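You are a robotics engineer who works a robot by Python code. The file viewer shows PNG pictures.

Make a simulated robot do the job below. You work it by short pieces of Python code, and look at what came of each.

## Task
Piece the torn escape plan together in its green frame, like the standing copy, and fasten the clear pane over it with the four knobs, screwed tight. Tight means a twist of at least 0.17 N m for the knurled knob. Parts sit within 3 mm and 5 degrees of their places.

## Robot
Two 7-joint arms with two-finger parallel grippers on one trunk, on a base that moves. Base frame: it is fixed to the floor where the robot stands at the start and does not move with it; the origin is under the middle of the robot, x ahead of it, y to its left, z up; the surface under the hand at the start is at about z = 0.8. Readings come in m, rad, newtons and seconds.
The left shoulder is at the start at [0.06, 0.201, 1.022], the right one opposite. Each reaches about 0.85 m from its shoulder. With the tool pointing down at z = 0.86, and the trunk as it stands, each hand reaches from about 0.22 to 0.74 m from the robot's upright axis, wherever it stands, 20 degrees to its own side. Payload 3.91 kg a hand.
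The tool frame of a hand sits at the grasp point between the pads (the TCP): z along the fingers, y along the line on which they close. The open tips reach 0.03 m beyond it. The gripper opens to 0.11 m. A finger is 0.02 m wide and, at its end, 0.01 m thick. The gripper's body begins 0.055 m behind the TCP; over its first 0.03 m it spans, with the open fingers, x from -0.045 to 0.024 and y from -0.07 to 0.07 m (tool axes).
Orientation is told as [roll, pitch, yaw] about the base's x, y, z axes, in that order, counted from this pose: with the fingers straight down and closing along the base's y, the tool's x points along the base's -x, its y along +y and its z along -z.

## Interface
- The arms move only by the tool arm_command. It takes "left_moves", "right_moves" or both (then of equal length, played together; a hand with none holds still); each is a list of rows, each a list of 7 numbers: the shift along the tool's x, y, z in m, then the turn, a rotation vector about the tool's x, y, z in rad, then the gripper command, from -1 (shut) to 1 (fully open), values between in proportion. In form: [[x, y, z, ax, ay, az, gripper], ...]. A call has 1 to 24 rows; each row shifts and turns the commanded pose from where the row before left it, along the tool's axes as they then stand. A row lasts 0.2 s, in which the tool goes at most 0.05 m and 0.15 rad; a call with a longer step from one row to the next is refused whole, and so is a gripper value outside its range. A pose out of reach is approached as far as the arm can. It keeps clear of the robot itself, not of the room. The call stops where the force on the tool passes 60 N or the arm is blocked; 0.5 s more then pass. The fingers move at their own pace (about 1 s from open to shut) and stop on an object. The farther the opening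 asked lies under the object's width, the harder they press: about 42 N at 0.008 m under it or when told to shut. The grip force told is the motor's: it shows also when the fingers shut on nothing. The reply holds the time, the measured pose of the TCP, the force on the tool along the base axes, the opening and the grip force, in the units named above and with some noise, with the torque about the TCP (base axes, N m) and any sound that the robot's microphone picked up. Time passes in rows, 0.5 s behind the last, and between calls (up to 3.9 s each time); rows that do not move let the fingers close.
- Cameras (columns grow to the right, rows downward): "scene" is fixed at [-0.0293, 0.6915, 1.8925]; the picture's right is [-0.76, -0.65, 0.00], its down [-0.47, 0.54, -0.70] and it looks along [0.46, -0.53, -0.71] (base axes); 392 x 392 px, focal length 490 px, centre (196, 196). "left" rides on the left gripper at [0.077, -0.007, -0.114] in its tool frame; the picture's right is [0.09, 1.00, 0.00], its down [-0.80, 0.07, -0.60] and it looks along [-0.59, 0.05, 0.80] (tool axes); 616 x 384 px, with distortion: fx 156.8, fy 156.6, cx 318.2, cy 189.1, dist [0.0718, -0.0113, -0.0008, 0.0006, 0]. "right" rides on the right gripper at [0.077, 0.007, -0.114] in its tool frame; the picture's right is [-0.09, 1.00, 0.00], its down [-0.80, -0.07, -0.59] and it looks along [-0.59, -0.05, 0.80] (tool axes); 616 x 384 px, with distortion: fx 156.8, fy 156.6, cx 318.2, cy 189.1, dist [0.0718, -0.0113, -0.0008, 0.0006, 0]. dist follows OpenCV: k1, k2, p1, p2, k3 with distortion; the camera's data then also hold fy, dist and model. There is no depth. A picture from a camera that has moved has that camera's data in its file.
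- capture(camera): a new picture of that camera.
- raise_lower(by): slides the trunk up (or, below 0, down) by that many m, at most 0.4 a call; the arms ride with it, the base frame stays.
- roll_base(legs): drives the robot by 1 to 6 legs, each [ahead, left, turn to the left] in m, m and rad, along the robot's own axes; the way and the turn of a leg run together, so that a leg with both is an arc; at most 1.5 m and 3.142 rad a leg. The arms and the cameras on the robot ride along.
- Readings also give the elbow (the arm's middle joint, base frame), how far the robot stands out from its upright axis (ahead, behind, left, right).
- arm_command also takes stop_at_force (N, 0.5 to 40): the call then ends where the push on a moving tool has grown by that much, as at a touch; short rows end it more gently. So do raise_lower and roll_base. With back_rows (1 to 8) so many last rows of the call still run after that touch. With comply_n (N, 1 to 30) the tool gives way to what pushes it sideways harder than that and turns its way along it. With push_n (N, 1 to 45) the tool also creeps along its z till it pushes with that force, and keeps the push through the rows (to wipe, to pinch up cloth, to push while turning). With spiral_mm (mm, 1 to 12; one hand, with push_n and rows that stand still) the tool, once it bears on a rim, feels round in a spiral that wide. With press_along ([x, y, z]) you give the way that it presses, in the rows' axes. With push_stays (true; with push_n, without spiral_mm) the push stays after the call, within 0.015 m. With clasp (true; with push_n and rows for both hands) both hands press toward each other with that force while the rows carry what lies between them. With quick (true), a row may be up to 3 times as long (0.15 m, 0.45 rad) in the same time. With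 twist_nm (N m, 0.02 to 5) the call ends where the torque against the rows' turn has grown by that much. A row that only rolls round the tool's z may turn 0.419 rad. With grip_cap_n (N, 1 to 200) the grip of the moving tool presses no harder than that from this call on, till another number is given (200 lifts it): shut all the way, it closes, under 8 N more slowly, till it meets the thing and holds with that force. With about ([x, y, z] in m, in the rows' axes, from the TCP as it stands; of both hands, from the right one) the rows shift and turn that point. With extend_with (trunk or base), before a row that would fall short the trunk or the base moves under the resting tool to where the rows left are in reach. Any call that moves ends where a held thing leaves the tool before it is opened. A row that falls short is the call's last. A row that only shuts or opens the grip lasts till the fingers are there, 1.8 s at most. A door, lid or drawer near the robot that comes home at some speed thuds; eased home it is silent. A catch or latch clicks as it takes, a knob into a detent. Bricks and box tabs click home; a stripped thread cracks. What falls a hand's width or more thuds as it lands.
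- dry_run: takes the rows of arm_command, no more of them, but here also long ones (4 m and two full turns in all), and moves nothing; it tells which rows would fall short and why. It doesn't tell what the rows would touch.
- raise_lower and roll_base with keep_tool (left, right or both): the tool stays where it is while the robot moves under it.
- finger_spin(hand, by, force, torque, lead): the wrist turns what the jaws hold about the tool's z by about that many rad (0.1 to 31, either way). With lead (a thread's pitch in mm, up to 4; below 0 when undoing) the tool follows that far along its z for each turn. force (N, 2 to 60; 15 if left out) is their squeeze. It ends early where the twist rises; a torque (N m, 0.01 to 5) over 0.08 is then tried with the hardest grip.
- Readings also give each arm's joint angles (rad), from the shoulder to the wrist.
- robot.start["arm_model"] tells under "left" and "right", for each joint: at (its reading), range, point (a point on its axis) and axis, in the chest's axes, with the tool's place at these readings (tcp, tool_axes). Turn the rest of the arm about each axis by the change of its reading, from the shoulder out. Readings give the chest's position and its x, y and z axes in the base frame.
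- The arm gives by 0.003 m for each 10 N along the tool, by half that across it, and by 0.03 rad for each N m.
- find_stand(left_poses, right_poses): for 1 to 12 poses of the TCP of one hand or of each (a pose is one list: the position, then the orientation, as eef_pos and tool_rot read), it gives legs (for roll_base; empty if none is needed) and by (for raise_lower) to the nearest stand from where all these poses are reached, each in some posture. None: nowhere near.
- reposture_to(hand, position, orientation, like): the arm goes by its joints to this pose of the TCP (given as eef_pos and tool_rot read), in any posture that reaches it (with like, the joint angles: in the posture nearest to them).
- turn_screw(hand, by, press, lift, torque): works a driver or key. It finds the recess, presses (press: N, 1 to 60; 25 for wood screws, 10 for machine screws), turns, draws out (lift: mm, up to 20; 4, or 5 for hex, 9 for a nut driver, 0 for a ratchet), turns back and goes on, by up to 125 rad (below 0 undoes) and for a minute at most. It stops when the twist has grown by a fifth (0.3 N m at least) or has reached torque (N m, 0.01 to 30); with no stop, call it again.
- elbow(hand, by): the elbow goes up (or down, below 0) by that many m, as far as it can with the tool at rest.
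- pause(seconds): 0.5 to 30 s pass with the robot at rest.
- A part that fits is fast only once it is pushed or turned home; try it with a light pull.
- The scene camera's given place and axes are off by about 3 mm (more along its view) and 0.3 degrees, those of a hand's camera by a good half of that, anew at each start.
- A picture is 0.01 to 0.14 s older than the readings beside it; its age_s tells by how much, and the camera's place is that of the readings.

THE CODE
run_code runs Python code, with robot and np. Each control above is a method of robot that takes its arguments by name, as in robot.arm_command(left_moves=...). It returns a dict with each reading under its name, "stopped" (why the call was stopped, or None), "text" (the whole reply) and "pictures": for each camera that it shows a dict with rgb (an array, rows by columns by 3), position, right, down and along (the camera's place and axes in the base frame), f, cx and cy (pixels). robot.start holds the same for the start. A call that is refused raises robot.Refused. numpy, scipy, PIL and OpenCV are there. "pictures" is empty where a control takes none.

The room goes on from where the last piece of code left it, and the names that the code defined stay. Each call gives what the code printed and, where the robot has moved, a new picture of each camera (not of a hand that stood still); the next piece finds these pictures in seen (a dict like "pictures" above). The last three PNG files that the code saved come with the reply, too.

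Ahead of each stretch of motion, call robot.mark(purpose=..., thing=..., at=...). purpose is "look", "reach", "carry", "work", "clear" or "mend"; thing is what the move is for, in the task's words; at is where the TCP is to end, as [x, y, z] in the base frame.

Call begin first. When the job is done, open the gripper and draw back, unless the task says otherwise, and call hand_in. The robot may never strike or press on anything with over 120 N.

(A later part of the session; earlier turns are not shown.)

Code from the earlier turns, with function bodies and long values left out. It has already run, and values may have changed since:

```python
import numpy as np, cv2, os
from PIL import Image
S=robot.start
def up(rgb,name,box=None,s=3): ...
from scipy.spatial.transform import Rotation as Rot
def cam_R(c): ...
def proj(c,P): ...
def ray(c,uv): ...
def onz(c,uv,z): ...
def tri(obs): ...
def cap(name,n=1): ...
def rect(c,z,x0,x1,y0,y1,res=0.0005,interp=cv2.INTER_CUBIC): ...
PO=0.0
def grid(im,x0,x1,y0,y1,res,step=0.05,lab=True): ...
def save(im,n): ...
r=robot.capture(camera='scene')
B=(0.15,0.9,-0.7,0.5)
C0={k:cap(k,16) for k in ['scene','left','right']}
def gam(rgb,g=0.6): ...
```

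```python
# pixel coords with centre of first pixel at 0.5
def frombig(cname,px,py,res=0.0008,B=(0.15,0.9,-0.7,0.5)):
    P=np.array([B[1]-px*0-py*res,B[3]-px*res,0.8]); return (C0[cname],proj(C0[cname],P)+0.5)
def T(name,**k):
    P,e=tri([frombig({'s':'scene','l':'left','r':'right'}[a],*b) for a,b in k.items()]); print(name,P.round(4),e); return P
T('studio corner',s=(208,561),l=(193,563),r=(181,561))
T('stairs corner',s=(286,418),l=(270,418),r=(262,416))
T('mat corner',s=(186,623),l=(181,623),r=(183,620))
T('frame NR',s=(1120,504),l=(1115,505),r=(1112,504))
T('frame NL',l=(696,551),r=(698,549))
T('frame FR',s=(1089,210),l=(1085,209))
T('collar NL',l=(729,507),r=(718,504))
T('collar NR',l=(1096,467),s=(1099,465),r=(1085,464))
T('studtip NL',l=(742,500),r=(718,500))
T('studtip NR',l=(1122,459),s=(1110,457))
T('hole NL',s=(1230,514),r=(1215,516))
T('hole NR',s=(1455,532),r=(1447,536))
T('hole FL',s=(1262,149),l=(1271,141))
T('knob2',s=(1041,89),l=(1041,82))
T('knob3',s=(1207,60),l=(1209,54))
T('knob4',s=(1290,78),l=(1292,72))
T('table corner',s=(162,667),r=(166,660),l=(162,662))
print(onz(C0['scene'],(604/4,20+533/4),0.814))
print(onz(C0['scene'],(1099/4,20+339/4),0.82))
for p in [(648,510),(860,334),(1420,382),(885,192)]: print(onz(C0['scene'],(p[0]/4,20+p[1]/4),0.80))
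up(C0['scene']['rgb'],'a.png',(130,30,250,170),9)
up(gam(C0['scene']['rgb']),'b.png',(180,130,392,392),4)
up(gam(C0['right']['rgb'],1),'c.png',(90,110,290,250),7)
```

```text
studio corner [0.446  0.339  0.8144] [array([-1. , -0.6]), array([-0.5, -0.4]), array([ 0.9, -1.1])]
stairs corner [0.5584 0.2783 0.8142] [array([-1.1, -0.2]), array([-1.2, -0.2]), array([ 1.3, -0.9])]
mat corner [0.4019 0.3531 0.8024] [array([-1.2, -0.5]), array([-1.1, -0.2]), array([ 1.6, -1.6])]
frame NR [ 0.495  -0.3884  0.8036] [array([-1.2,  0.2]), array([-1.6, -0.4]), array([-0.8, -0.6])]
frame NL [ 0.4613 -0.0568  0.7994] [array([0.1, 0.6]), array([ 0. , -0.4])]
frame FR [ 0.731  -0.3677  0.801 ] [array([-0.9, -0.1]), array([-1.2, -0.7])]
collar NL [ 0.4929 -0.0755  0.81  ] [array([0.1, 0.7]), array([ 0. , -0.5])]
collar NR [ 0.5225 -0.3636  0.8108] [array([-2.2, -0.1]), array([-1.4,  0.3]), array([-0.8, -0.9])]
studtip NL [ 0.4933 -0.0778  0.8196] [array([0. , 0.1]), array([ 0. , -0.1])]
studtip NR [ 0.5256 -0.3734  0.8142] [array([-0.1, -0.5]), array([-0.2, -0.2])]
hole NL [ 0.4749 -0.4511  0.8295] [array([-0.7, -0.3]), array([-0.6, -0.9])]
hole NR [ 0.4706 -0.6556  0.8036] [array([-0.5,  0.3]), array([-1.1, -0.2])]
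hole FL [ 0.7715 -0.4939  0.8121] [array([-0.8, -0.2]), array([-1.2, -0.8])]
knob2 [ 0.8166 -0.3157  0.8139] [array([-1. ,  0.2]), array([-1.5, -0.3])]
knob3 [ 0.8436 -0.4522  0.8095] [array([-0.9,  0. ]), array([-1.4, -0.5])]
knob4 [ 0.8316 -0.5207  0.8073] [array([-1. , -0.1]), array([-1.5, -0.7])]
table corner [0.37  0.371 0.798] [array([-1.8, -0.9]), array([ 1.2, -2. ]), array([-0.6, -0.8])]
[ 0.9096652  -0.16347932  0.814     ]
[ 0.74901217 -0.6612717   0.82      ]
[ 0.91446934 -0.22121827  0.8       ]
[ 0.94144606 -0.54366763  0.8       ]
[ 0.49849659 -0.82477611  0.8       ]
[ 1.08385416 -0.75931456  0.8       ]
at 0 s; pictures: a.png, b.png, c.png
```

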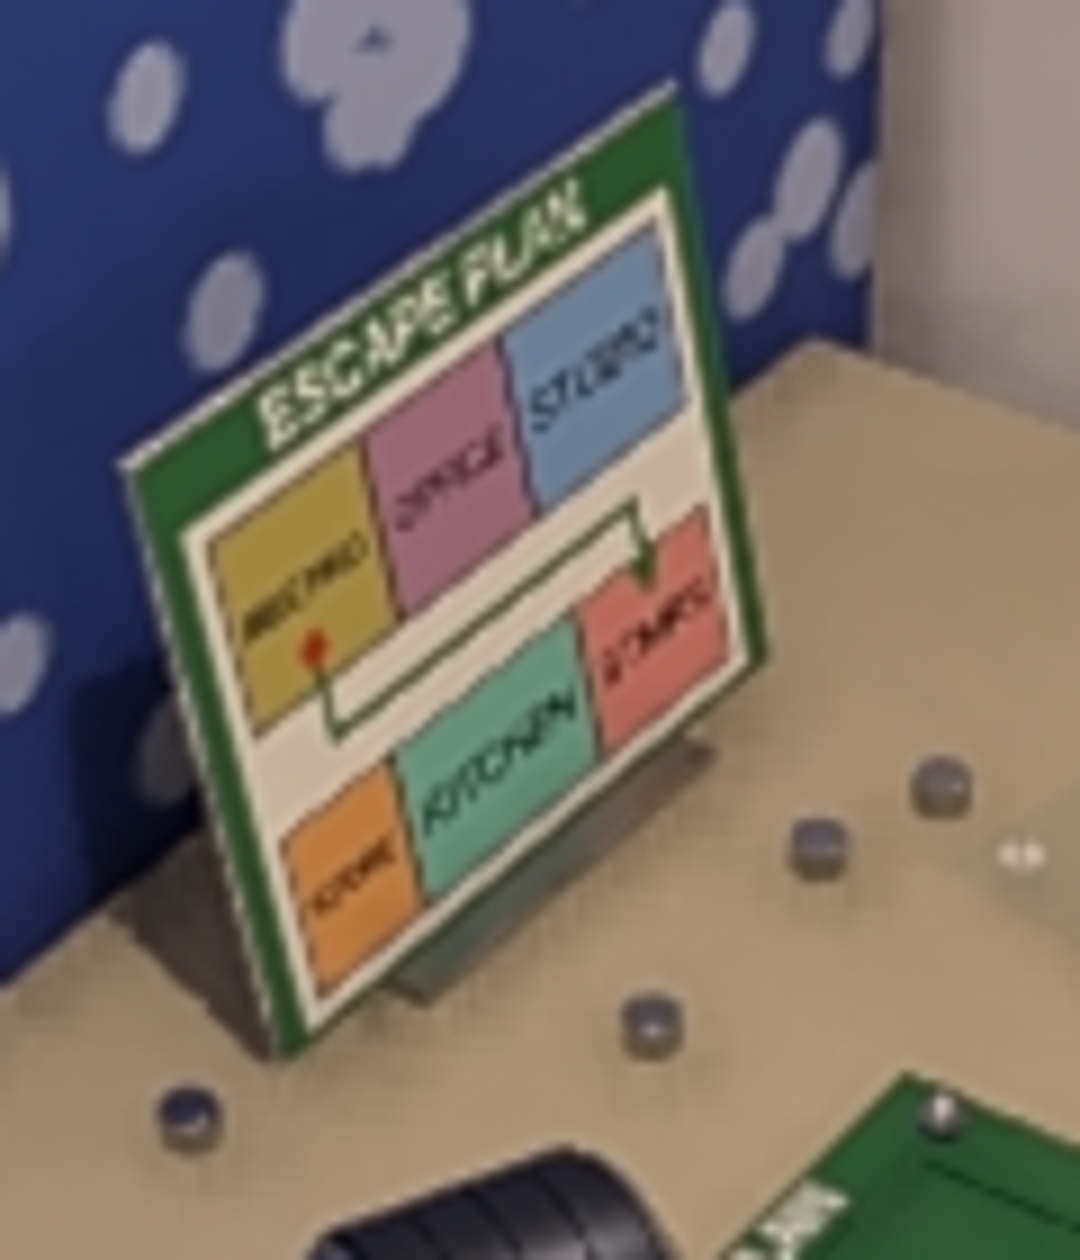

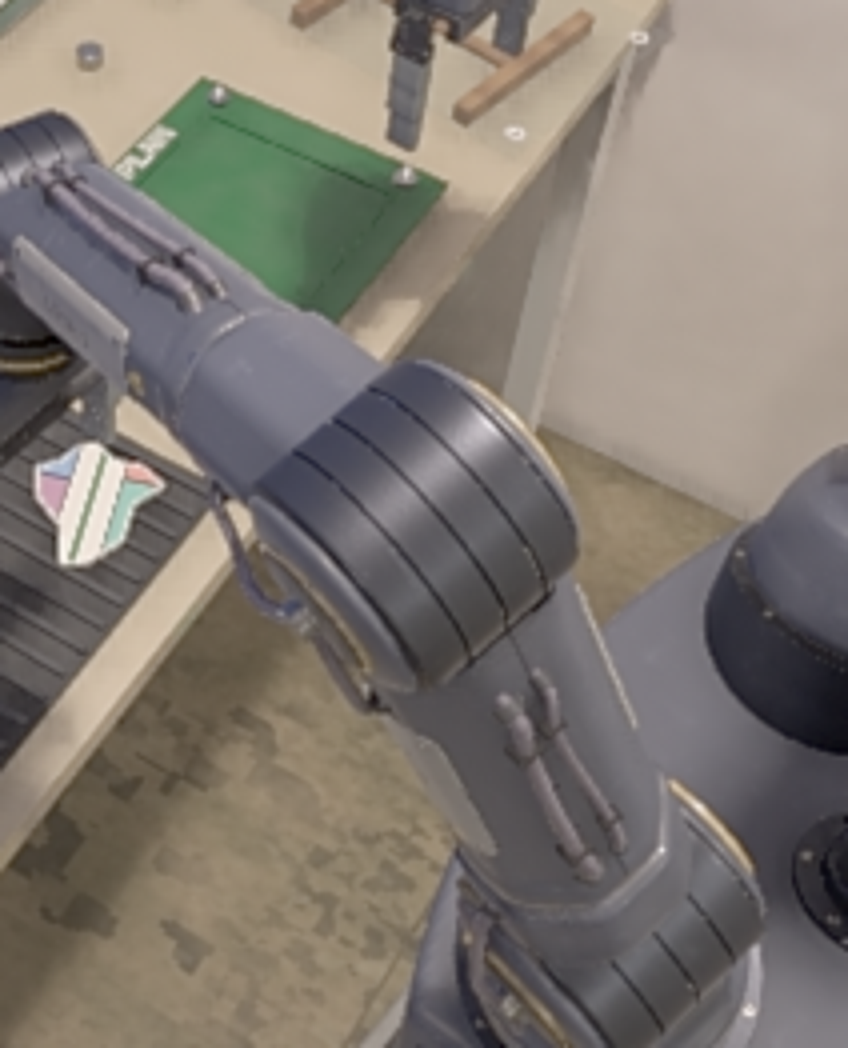

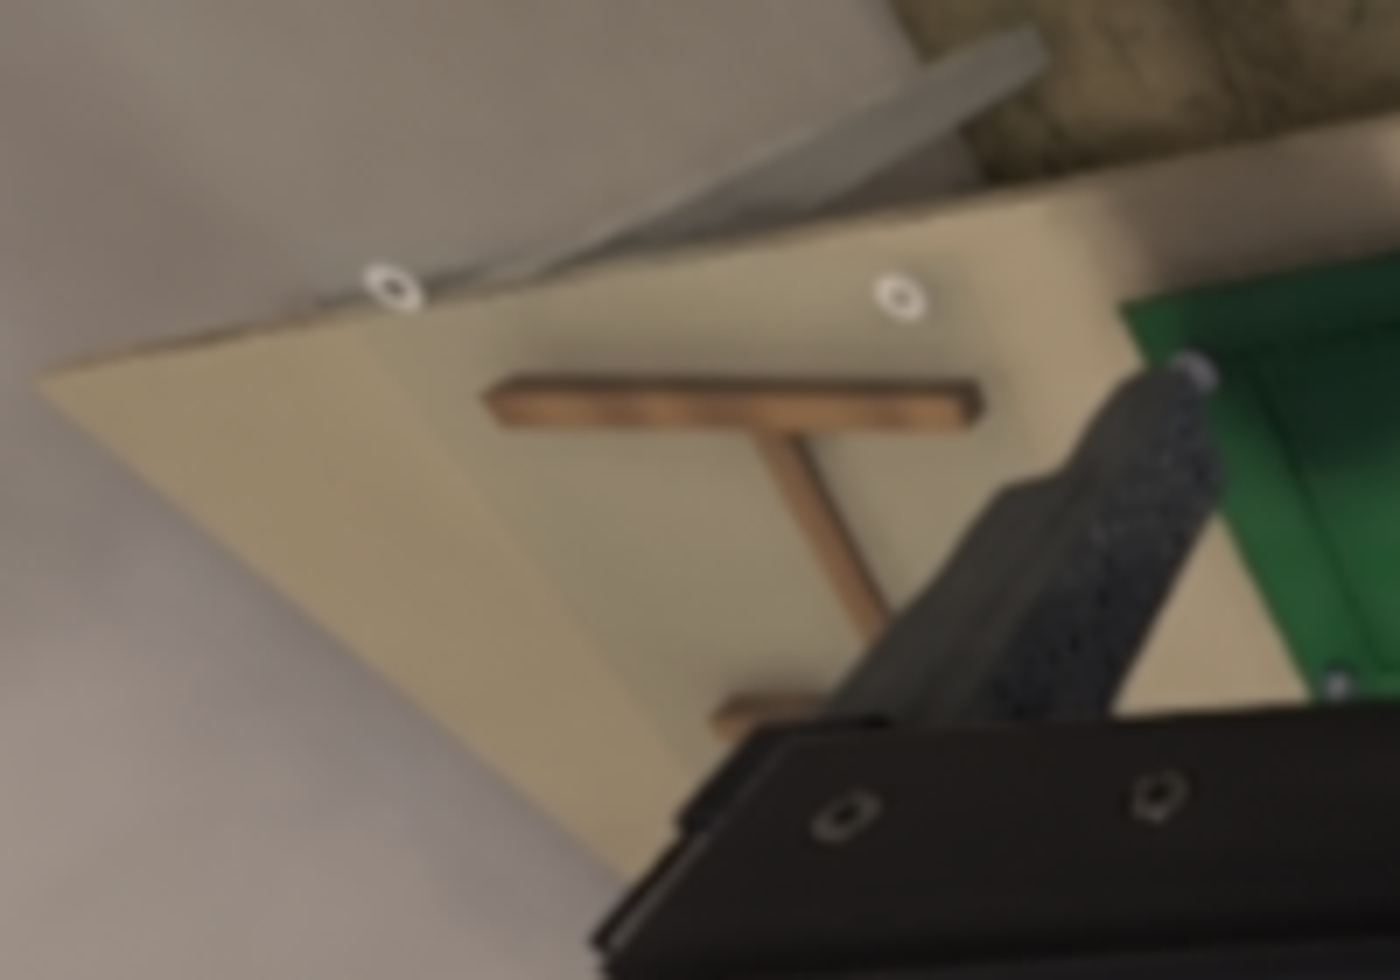

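```python
print('wall',onz(C0['scene'],(180+545/4,130+428/4),0.0),onz(C0['scene'],(180+740/4,130+520/4),0.0))
R0=np.diag([-1.,1,-1])
def Rrpy(rpy): return Rot.from_euler('xyz',rpy).as_matrix()@R0
def rpyR(R): return Rot.from_matrix(R@R0).as_euler('xyz')
def Ryaw(y): return Rrpy([0,0,y])
ST=dict(S)
def upd(r):
    global ST
    ST.update({k:v for k,v in r.items() if k!='pictures'}); return r
def pose(h): return np.array(ST[h+'_eef_pos'],float),Rrpy(ST[h+'_tool_rot'])
VIEWS=[dict(C0[k],tag='start',st=dict(ST)) for k in C0]
def look(name,tag,n=8):
    c=cap(name,n); c['tag']=tag; c['st']={k:v for k,v in ST.items() if k not in('pictures','arm_model')}; VIEWS.append(c); return c
robot.mark(purpose='reach',thing='torn pieces of the escape plan',at=[0.595,0.07,1.04])
r=upd(robot.roll_base(legs=[[0.16,-0.12,0]])); print(r['text'])
C1={k:look(k,'base1',12) for k in ['scene','left','right']}
B=(0.38,0.86,-0.42,0.42)
save(grid(rect(C1['left'],0.814,*B,res=0.00055),*B,0.00055),'a.png')
save(grid(rect(C1['scene'],0.814,*B,res=0.00055),*B,0.00055),'b.png')
for i in range(3):
    c=robot.capture(camera='left')['pictures']['left']; print(c['position'],c['along'])
```

```text
wall [ 5.42814933e-01 -8.90160254e-01  2.22044605e-16] [ 0.29118087 -0.9188302   0.        ]
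clock: 1.9
left_eef_pos: [0.5941, 0.0686, 1.0396]
left_tool_rot: [-0.002, 0.001, -0.005]
left_contact_force: [0.5, -0.4, -0.5]
left_wrist_torque: [0.0, -0.03, 0.01]
left_grip_width: 0.11
left_gripper_force: 0.0
left_joint angles: [-0.202, 0.281, 0.031, 1.676, -0.363, 1.288, 0.354]
left_elbow: [0.3123, 0.1765, 1.3328]
right_eef_pos: [0.5639, -0.3063, 1.108]
right_tool_rot: [0.0, 0.001, -0.007]
right_contact_force: [0.2, -0.4, -1.7]
right_wrist_torque: [0.0, 0.05, 0.0]
right_grip_width: 0.1101
right_gripper_force: 0.0
right_joint angles: [-0.161, 0.175, 0.194, 1.604, -0.361, 1.497, 0.405]
right_elbow: [0.2748, -0.4253, 1.3396]
trunk travel left (down, up): [-0.466, 0.124]
robot x, y, heading: [0.1602, -0.1177, -0.004]
stands out: [0.483, 0.287, 0.364, 0.38]
chest position: [0.1604, -0.1194, 1.0211]
chest axes: [[1.0, -0.0059, -0.0018], [0.0059, 1.0, 0.0001], [0.0018, -0.0001, 1.0]]
[0.5165 0.0633 1.154 ] [ 0.5903  0.0491 -0.8057]
[0.5165 0.0633 1.154 ] [ 0.5903  0.0491 -0.8057]
[0.5165 0.0633 1.154 ] [ 0.5903  0.0491 -0.8057]
at 2 s; pictures: scene, right, left, a.png, b.png
```

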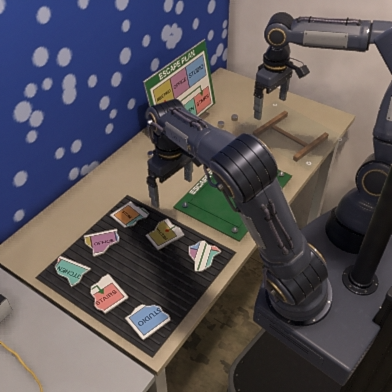

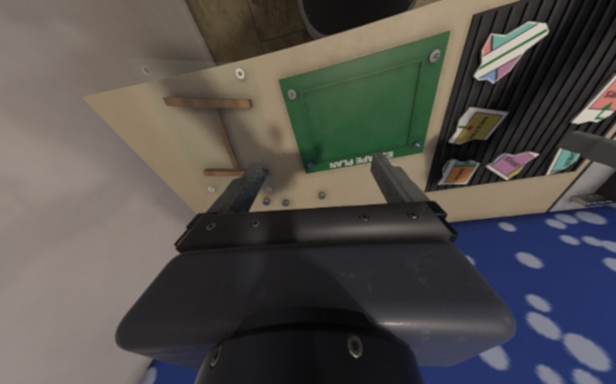

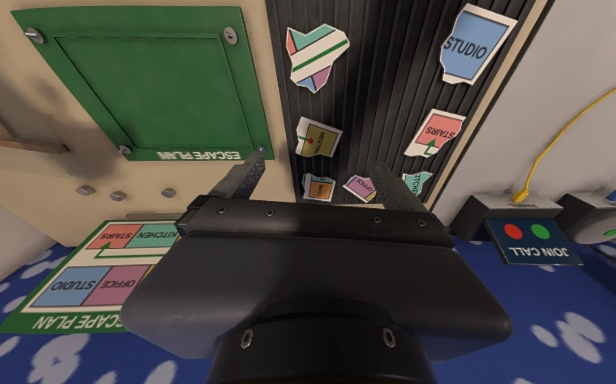

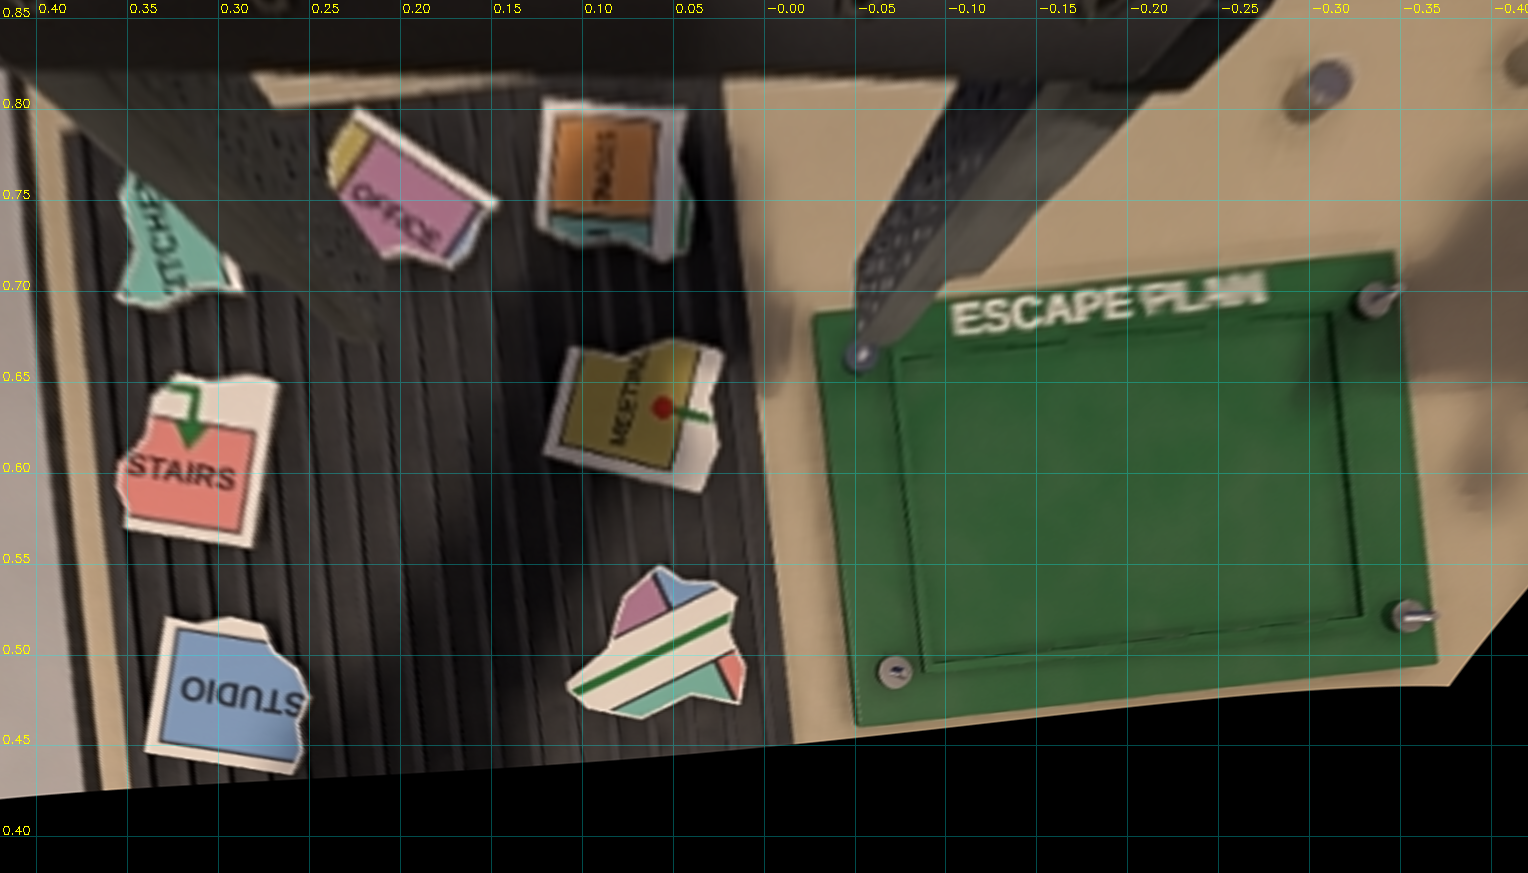

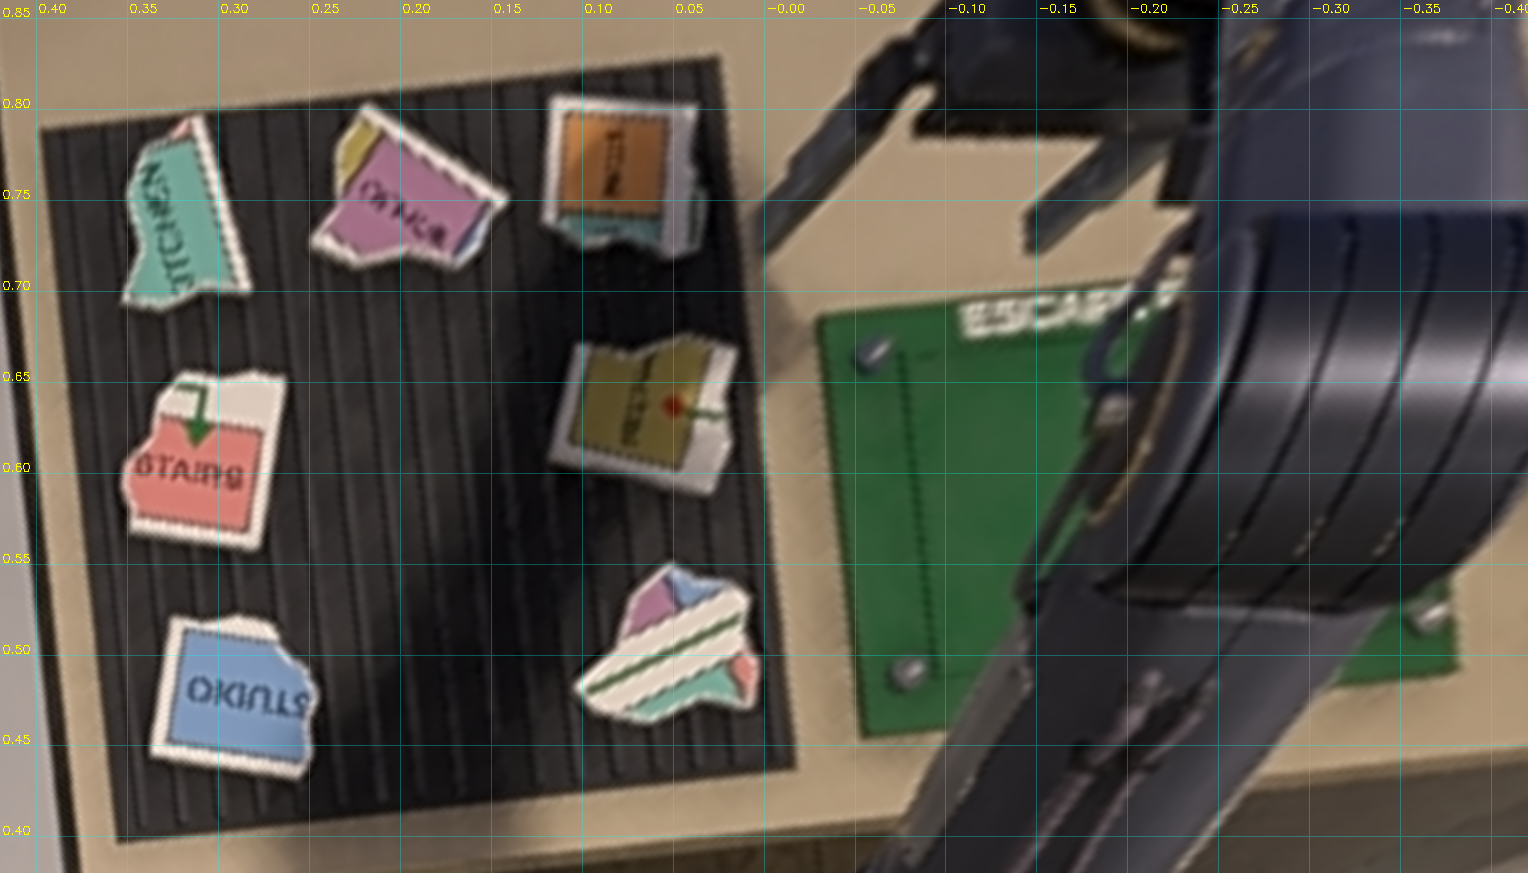

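```python
CEN={'studio':(0.478,0.297),'stairs':(0.607,0.31),'kitchen':(0.74,0.32),'office':(0.755,0.197),'store':(0.762,0.08),'meeting':(0.633,0.07),'centre':(0.505,0.058)}
def tile(c,cen,z=0.814,h=0.0625,res=0.00025,g=0.8,dy=0):
    return gam(rect(c,z,cen[0]-h,cen[0]+h,cen[1]-h+dy,cen[1]+h+dy,res)[:500,:500],g)
L=C1['left'];Sc=C1['scene']
save(np.vstack([np.hstack([tile(L,CEN[k]) for k in ['studio','stairs','centre']]),np.hstack([tile(L,CEN[k]) for k in ['meeting','store','office']])]),'a.png')
save(np.vstack([np.hstack([tile(Sc,CEN[k],dy=-0.004) for k in ['kitchen','store','office']]),np.hstack([tile(L,CEN['kitchen']),tile(C1['right'],CEN['store']),tile(C1['right'],CEN['office'])])]),'b.png')
B=(0.43,0.75,-0.41,-0.01)
save(grid(gam(rect(L,0.806,*B,res=0.00028),0.7).astype(np.uint8),*B,0.00028),'c.png')
```

```text
at 2 s; pictures: a.png, b.png, c.png
```

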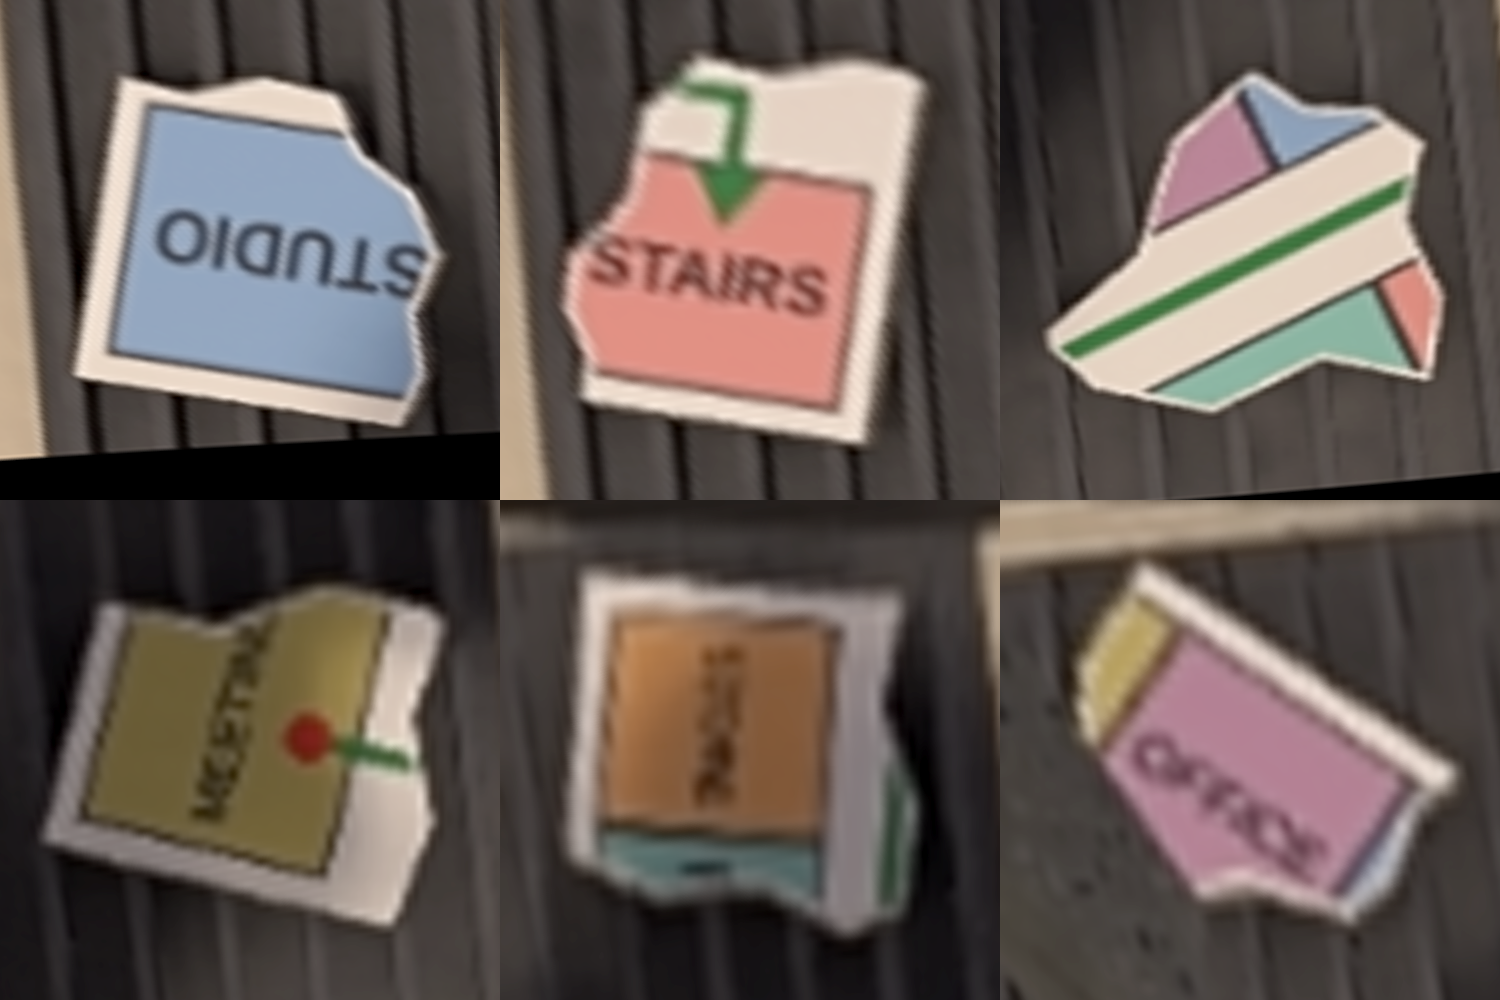

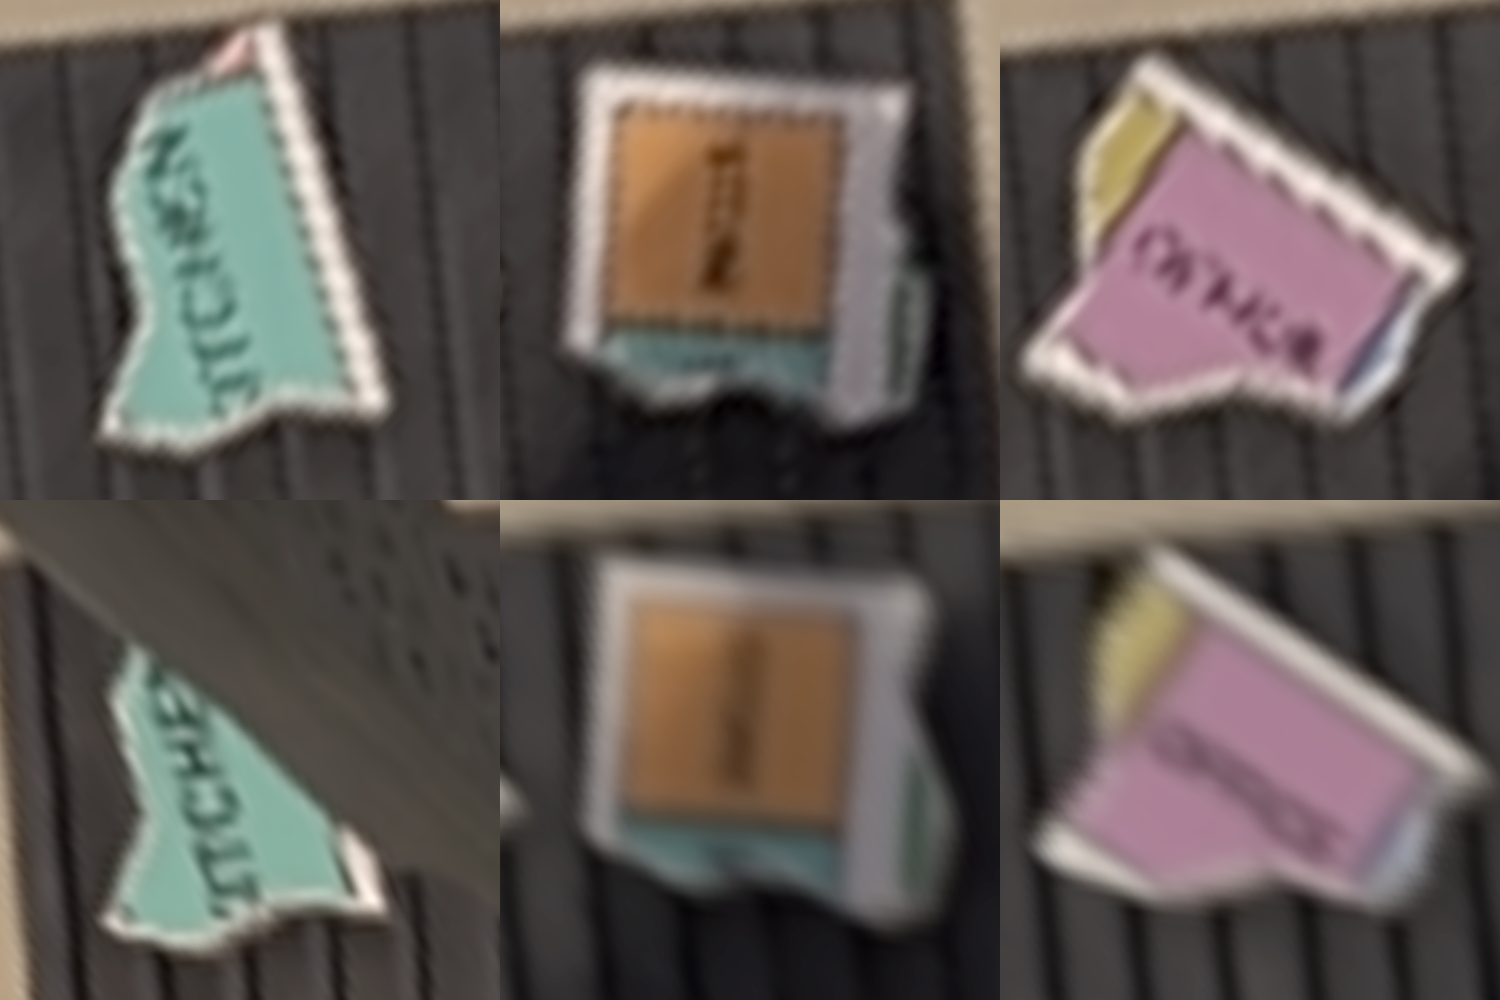

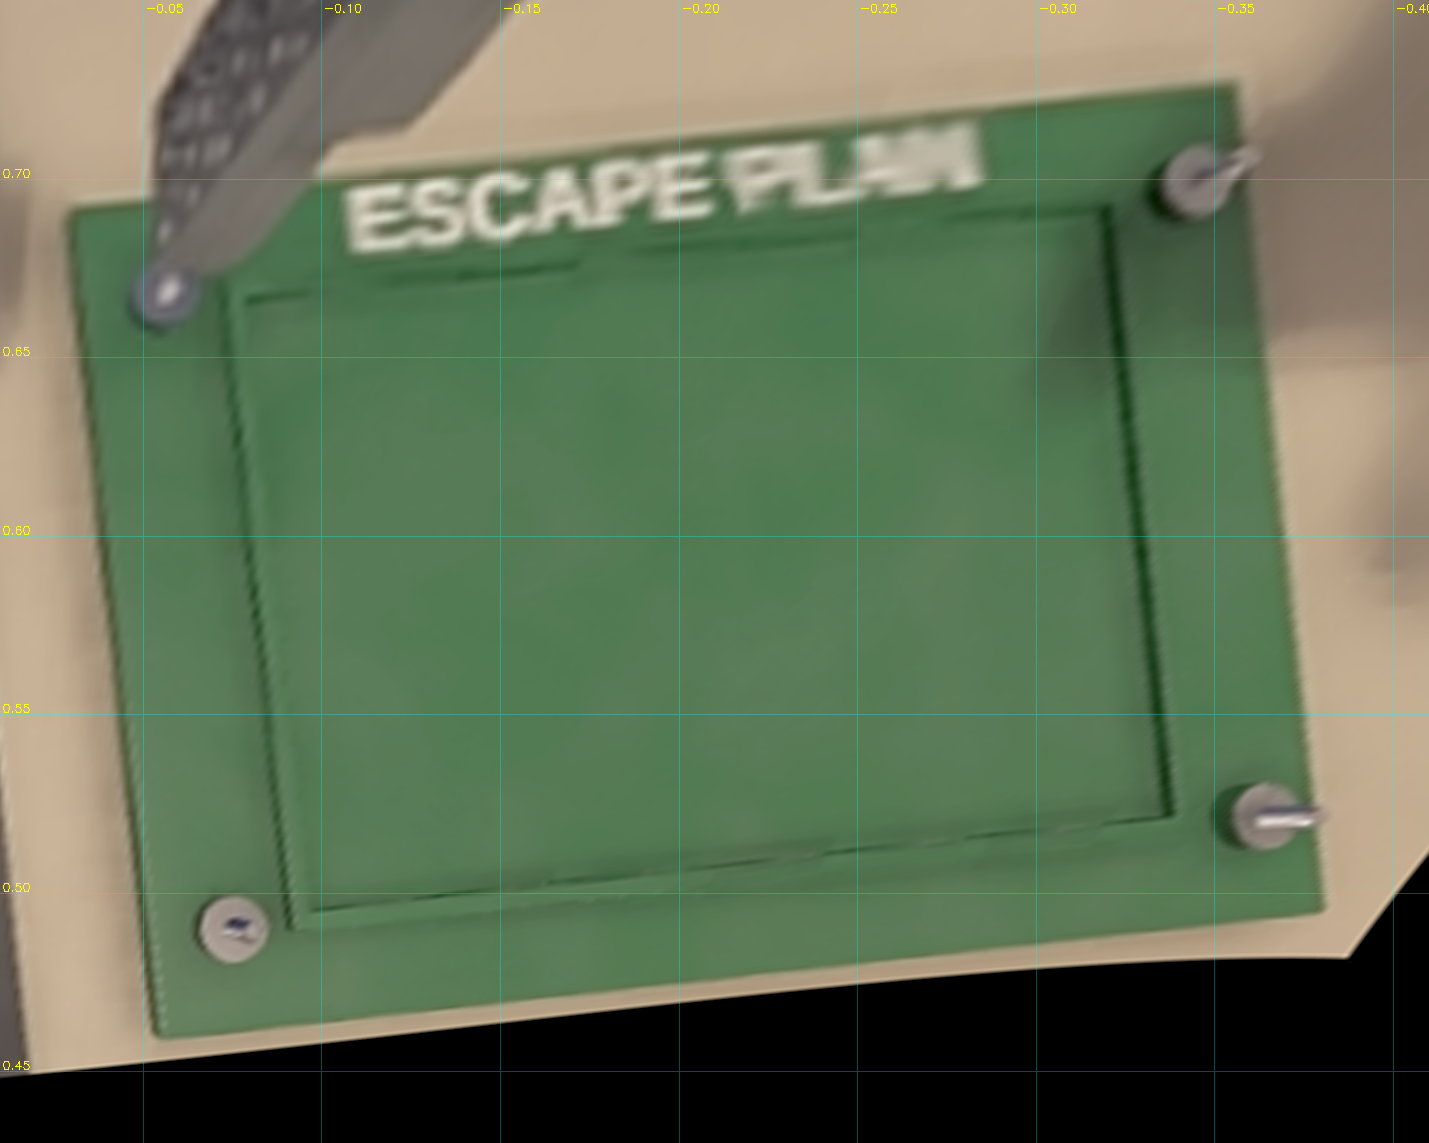

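```python
from scipy.optimize import least_squares
from scipy.ndimage import map_coordinates, gaussian_filter1d
def t2w(k,pts,ox,oy,dy=0):
    p=np.array(pts,float)-[ox,oy]
    return np.c_[CEN[k][0]+0.0625-p[:,1]*0.00025, CEN[k][1]+0.0625+dy-p[:,0]*0.00025]
# vertex names shared among pieces
PV={'studio':['R','r1','r2','D','cd2','cd1','C','tc2','tc1','T2','TR'],
'stairs':['D','r2','r1','R','BR','B2','be1','be2','E','de2','de1'],
'centre':['C','cd1','cd2','D','de1','de2','E','ef1','ef2','F','A','ac1','ac2'],
'meeting':['T1','ta1','ta2','A','l2','l1','L','TL'],
'store':['BL','L','l1','l2','A','F','bf2','bf1','B1'],
'office':['T1','T2','tc1','tc2','C','ac2','ac1','A','ta2','ta1'],
'kitchen':['B2','B1','bf1','bf2','F','ef2','ef1','E','be2','be1']}
W={'studio':t2w('studio',[(122,77),(196,92),(265,79),(336,94),(362,152),(412,188),(438,250),(414,310),(425,370),(401,426),(75,374)],0,0),
'stairs':t2w('stairs',[(697,57),(775,75),(850,60),(922,79),(863,443),(583,398),(587,355),(565,305),(570,250),(620,200),(645,110)],500,0),
'centre':t2w('centre',[(1252,72),(1310,105),(1378,108),(1424,143),(1410,220),(1444,295),(1430,380),(1322,361),(1214,411),(1095,385),(1046,338),(1140,255),(1172,140)],1000,0),
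'meeting':t2w('meeting',[(104,604),(222,625),(325,585),(442,613),(415,715),(432,820),(393,926),(44,838)],0,500),
'store':t2w('store',[(584,572),(903,595),(888,705),(918,805),(903,910),(845,937),(760,897),(665,903),(568,855)],500,500),
'office':t2w('office',[(1148,55),(1466,263),(1420,315),(1398,385),(1342,422),(1240,385),(1128,420),(1020,365),(1085,270),(1082,155)],1000,0,-0.004),
'kitchen':t2w('kitchen',[(270,18),(390,410),(285,412),(190,455),(98,435),(138,315),(110,195),(150,90),(202,67),(232,32)],0,0,-0.004)}
def area(p): return 0.5*np.sum(p[:,0]*np.roll(p[:,1],-1)-np.roll(p[:,0],-1)*p[:,1])
def centroid(p):
    q=np.roll(p,-1,0); cr=p[:,0]*q[:,1]-q[:,0]*p[:,1]; return ((p+q)*cr[:,None]).sum(0)/(3*cr.sum())
def samp(c,P,ch=None):
    key='_g%s'%ch
    if key not in c:
        from scipy.ndimage import spline_filter
        g=c['rgb'].mean(2) if ch is None else c['rgb'][...,ch]
        c[key]=spline_filter(np.asarray(g,float),3)
    uv=proj(c,P); return map_coordinates(c[key],[uv[...,1],uv[...,0]],order=3,prefilter=False,cval=np.nan)
def edges(c,poly,z,w=0.003,ch=0,minc=25,step=0.0015,end=0.003):
    out=[]; sg=np.sign(area(poly)); ts=np.arange(-w,w+1e-9,0.0001)
    for i in range(len(poly)):
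        a,b=poly[i],poly[(i+1)%len(poly)]; l=np.linalg.norm(b-a); d=(b-a)/l; n=sg*np.array([d[1],-d[0]])
        for s in np.arange(end,l-end+1e-9,step):
            p=a+d*s; P=np.c_[p+ts[:,None]*n,np.full(len(ts),z)]
            v=samp(c,P,ch)
            if np.isnan(v).any(): continue
            g=-np.gradient(gaussian_filter1d(v,2)); j=np.argmax(g)
            if j<3 or j>len(ts)-4 or v[:j].max()-v[j:].min()<minc: continue
            out.append((i,*(p+ts[j]*n),v[:j].max(),v[j:].min()))
    return np.array(out)
def edge_res(poly,E):
    sg=np.sign(area(poly)); i=E[:,0].astype(int); a=poly[i]; b=poly[(i+1)%len(poly)]; d=(b-a)/np.linalg.norm(b-a,axis=1)[:,None]
    return sg*((E[:,1]-a[:,0])*d[:,1]-(E[:,2]-a[:,1])*d[:,0])
def refine(c,poly,z,**k):
    p0=poly.copy()
    for it in range(2):
        E=edges(c,poly,z,**k)
        f=lambda x: np.r_[edge_res(x.reshape(-1,2),E),0.15*(x-p0.ravel())]*1000
        poly=least_squares(f,poly.ravel(),loss='soft_l1',f_scale=0.3,x_scale=0.001).x.reshape(-1,2)
    return poly,E
EE={}
for k in W:
    c=Sc if k in('office','kitchen') else L
    W[k],EE[k]=refine(c,W[k],0.814); print(k,len(EE[k]),np.std(edge_res(W[k],EE[k]))*1000,area(W[k]))
def rot2(a): return np.array([[np.cos(a),-np.sin(a)],[np.sin(a),np.cos(a)]])
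def tf(q,p): return p@rot2(q[2]).T+q[:2]
def itf(q,p): return (p-q[:2])@rot2(q[2])
def inset(k,V,g):
    names=PV[k]; p=np.array([V[n] for n in names]); sg=np.sign(area(p)); N=[];Cc=[]
    outer={'R','L','T1','T2','B1','B2','TR','TL','BR','BL'}
    for i in range(len(p)):
        j=(i+1)%len(p); d=p[j]-p[i]; d/=np.linalg.norm(d); n=sg*np.array([d[1],-d[0]])
        N.append(n); Cc.append(n@p[i]-(0 if names[i] in outer and names[j] in outer else g))
    return np.array(N),np.array(Cc)
# plan frame: x up (towards title), y left ; like base axes
yaw0={'studio':171,'stairs':-9,'centre':27,'meeting':76,'store':-94,'office':-33,'kitchen':107}
pos0={'studio':(.045,-.078),'stairs':(-.04,-.083),'centre':(0,-.015),'meeting':(.04,.083),'store':(-.045,.08),'office':(.05,.005),'kitchen':(-.06,0)}
Q={k:np.r_[centroid(W[k])-rot2(np.radians(yaw0[k]))@pos0[k],np.radians(yaw0[k])] for k in W}
names=sorted({n for k in PV for n in PV[k]}); KS=list(PV)
V={n:np.mean([itf(Q[k],W[k])[PV[k].index(n)] for k in PV if n in PV[k]],0) for n in names}
def unpack(x):
    V={n:x[2*i:2*i+2].copy() for i,n in enumerate(names)}; o=2*len(names)
    Q={k:x[o+3*i:o+3*i+3] for i,k in enumerate(KS)}; H,Wd,g=x[-3:]
    return V,Q,H,Wd,g
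def border(V,H,Wd):
    return [V[n][0]-H for n in('TL','T1','T2','TR')]+[V[n][0]+H for n in('BL','B1','B2','BR')]+[V[n][1]-Wd for n in('TL','L','BL')]+[V[n][1]+Wd for n in('TR','R','BR')]
def f1(x):
    V,Q,H,Wd,g=unpack(x)
    return 1000*np.r_[np.concatenate([(itf(Q[k],W[k])-np.array([V[n] for n in PV[k]])).ravel() for k in KS]),20*np.array(border(V,H,Wd))]
def f2(x):
    V,Q,H,Wd,g=unpack(x); r=[]
    for k in KS:
        N,Cc=inset(k,V,g); i=EE[k][:,0].astype(int); p=itf(Q[k],EE[k][:,1:3]); r.append(((p*N[i]).sum(1)-Cc[i]))
    return 1000*np.r_[np.concatenate(r),50*np.array(border(V,H,Wd))]
x=np.r_[np.concatenate([V[n] for n in names]),np.concatenate([Q[k] for k in KS]),.085,.12,0.0005]
x=least_squares(f1,x).x; s=least_squares(f2,x,x_scale=0.001); V,Q,H,Wd,g=unpack(s.x)
print('rms',np.sqrt(np.mean(s.fun**2)),'size',2*H,2*Wd,'half gap',g)
for k in KS: print(k,Q[k][:2].round(4),np.degrees(Q[k][2]).round(1))
def p2px(p,res=0.0002): return np.c_[(0.14-p[:,1])/res,(0.105-p[:,0])/res]
def mosaic(src):
    res=0.0002; X,Y=np.meshgrid(0.105-np.arange(1050)*res,0.14-np.arange(1400)*res,indexing='ij'); im=np.zeros((1050,1400,3),np.uint8); im[:]=(30,90,40)
    for k,(c,q,poly,z) in src.items():
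        w=tf(q,np.stack([X,Y],-1)); uv=proj(c,np.dstack([w,np.full_like(X,z)])).astype(np.float32)
        t=np.clip(cv2.remap(np.asarray(c['rgb'],np.float32),uv[...,0],uv[...,1],cv2.INTER_CUBIC),0,255)
        m=np.zeros(X.shape,np.uint8); cv2.fillPoly(m,[p2px(poly).round().astype(np.int32)],1); im[m>0]=t[m>0]
    return im
SH={k:itf(Q[k],W[k]) for k in KS}
MOS=mosaic({k:(Sc if k in('office','kitchen') else L,Q[k],SH[k],0.814) for k in KS}); save(MOS,'a.png')
```

```text
studio 165 0.12739828893122185 -0.006087387935148396
stairs 175 0.20156287110291055 -0.006389815587473965
centre 158 0.13400484355908124 -0.0053267310202593406
meeting 186 0.25188241993954325 -0.006288272370613329
store 181 0.37641268222306734 -0.006330503527042907
office 176 0.4754654365900263 -0.0058289057080087164
kitchen 170 0.35259825499628594 -0.00499643855474631
rms 0.383603816671319 size 0.1646750338371327 0.23415535070101642 half gap -0.0019689564208277503
studio [0.5097 0.2127] 171.1
stairs [0.6585 0.3847] -9.2
centre [0.4993 0.0717] 26.1
meeting [0.704  0.0138] 76.1
store [0.6828 0.0468] -93.9
office [0.7031 0.2168] -33.9
kitchen [0.7254 0.3741] 106.3
at 2 s; pictures: a.png
```

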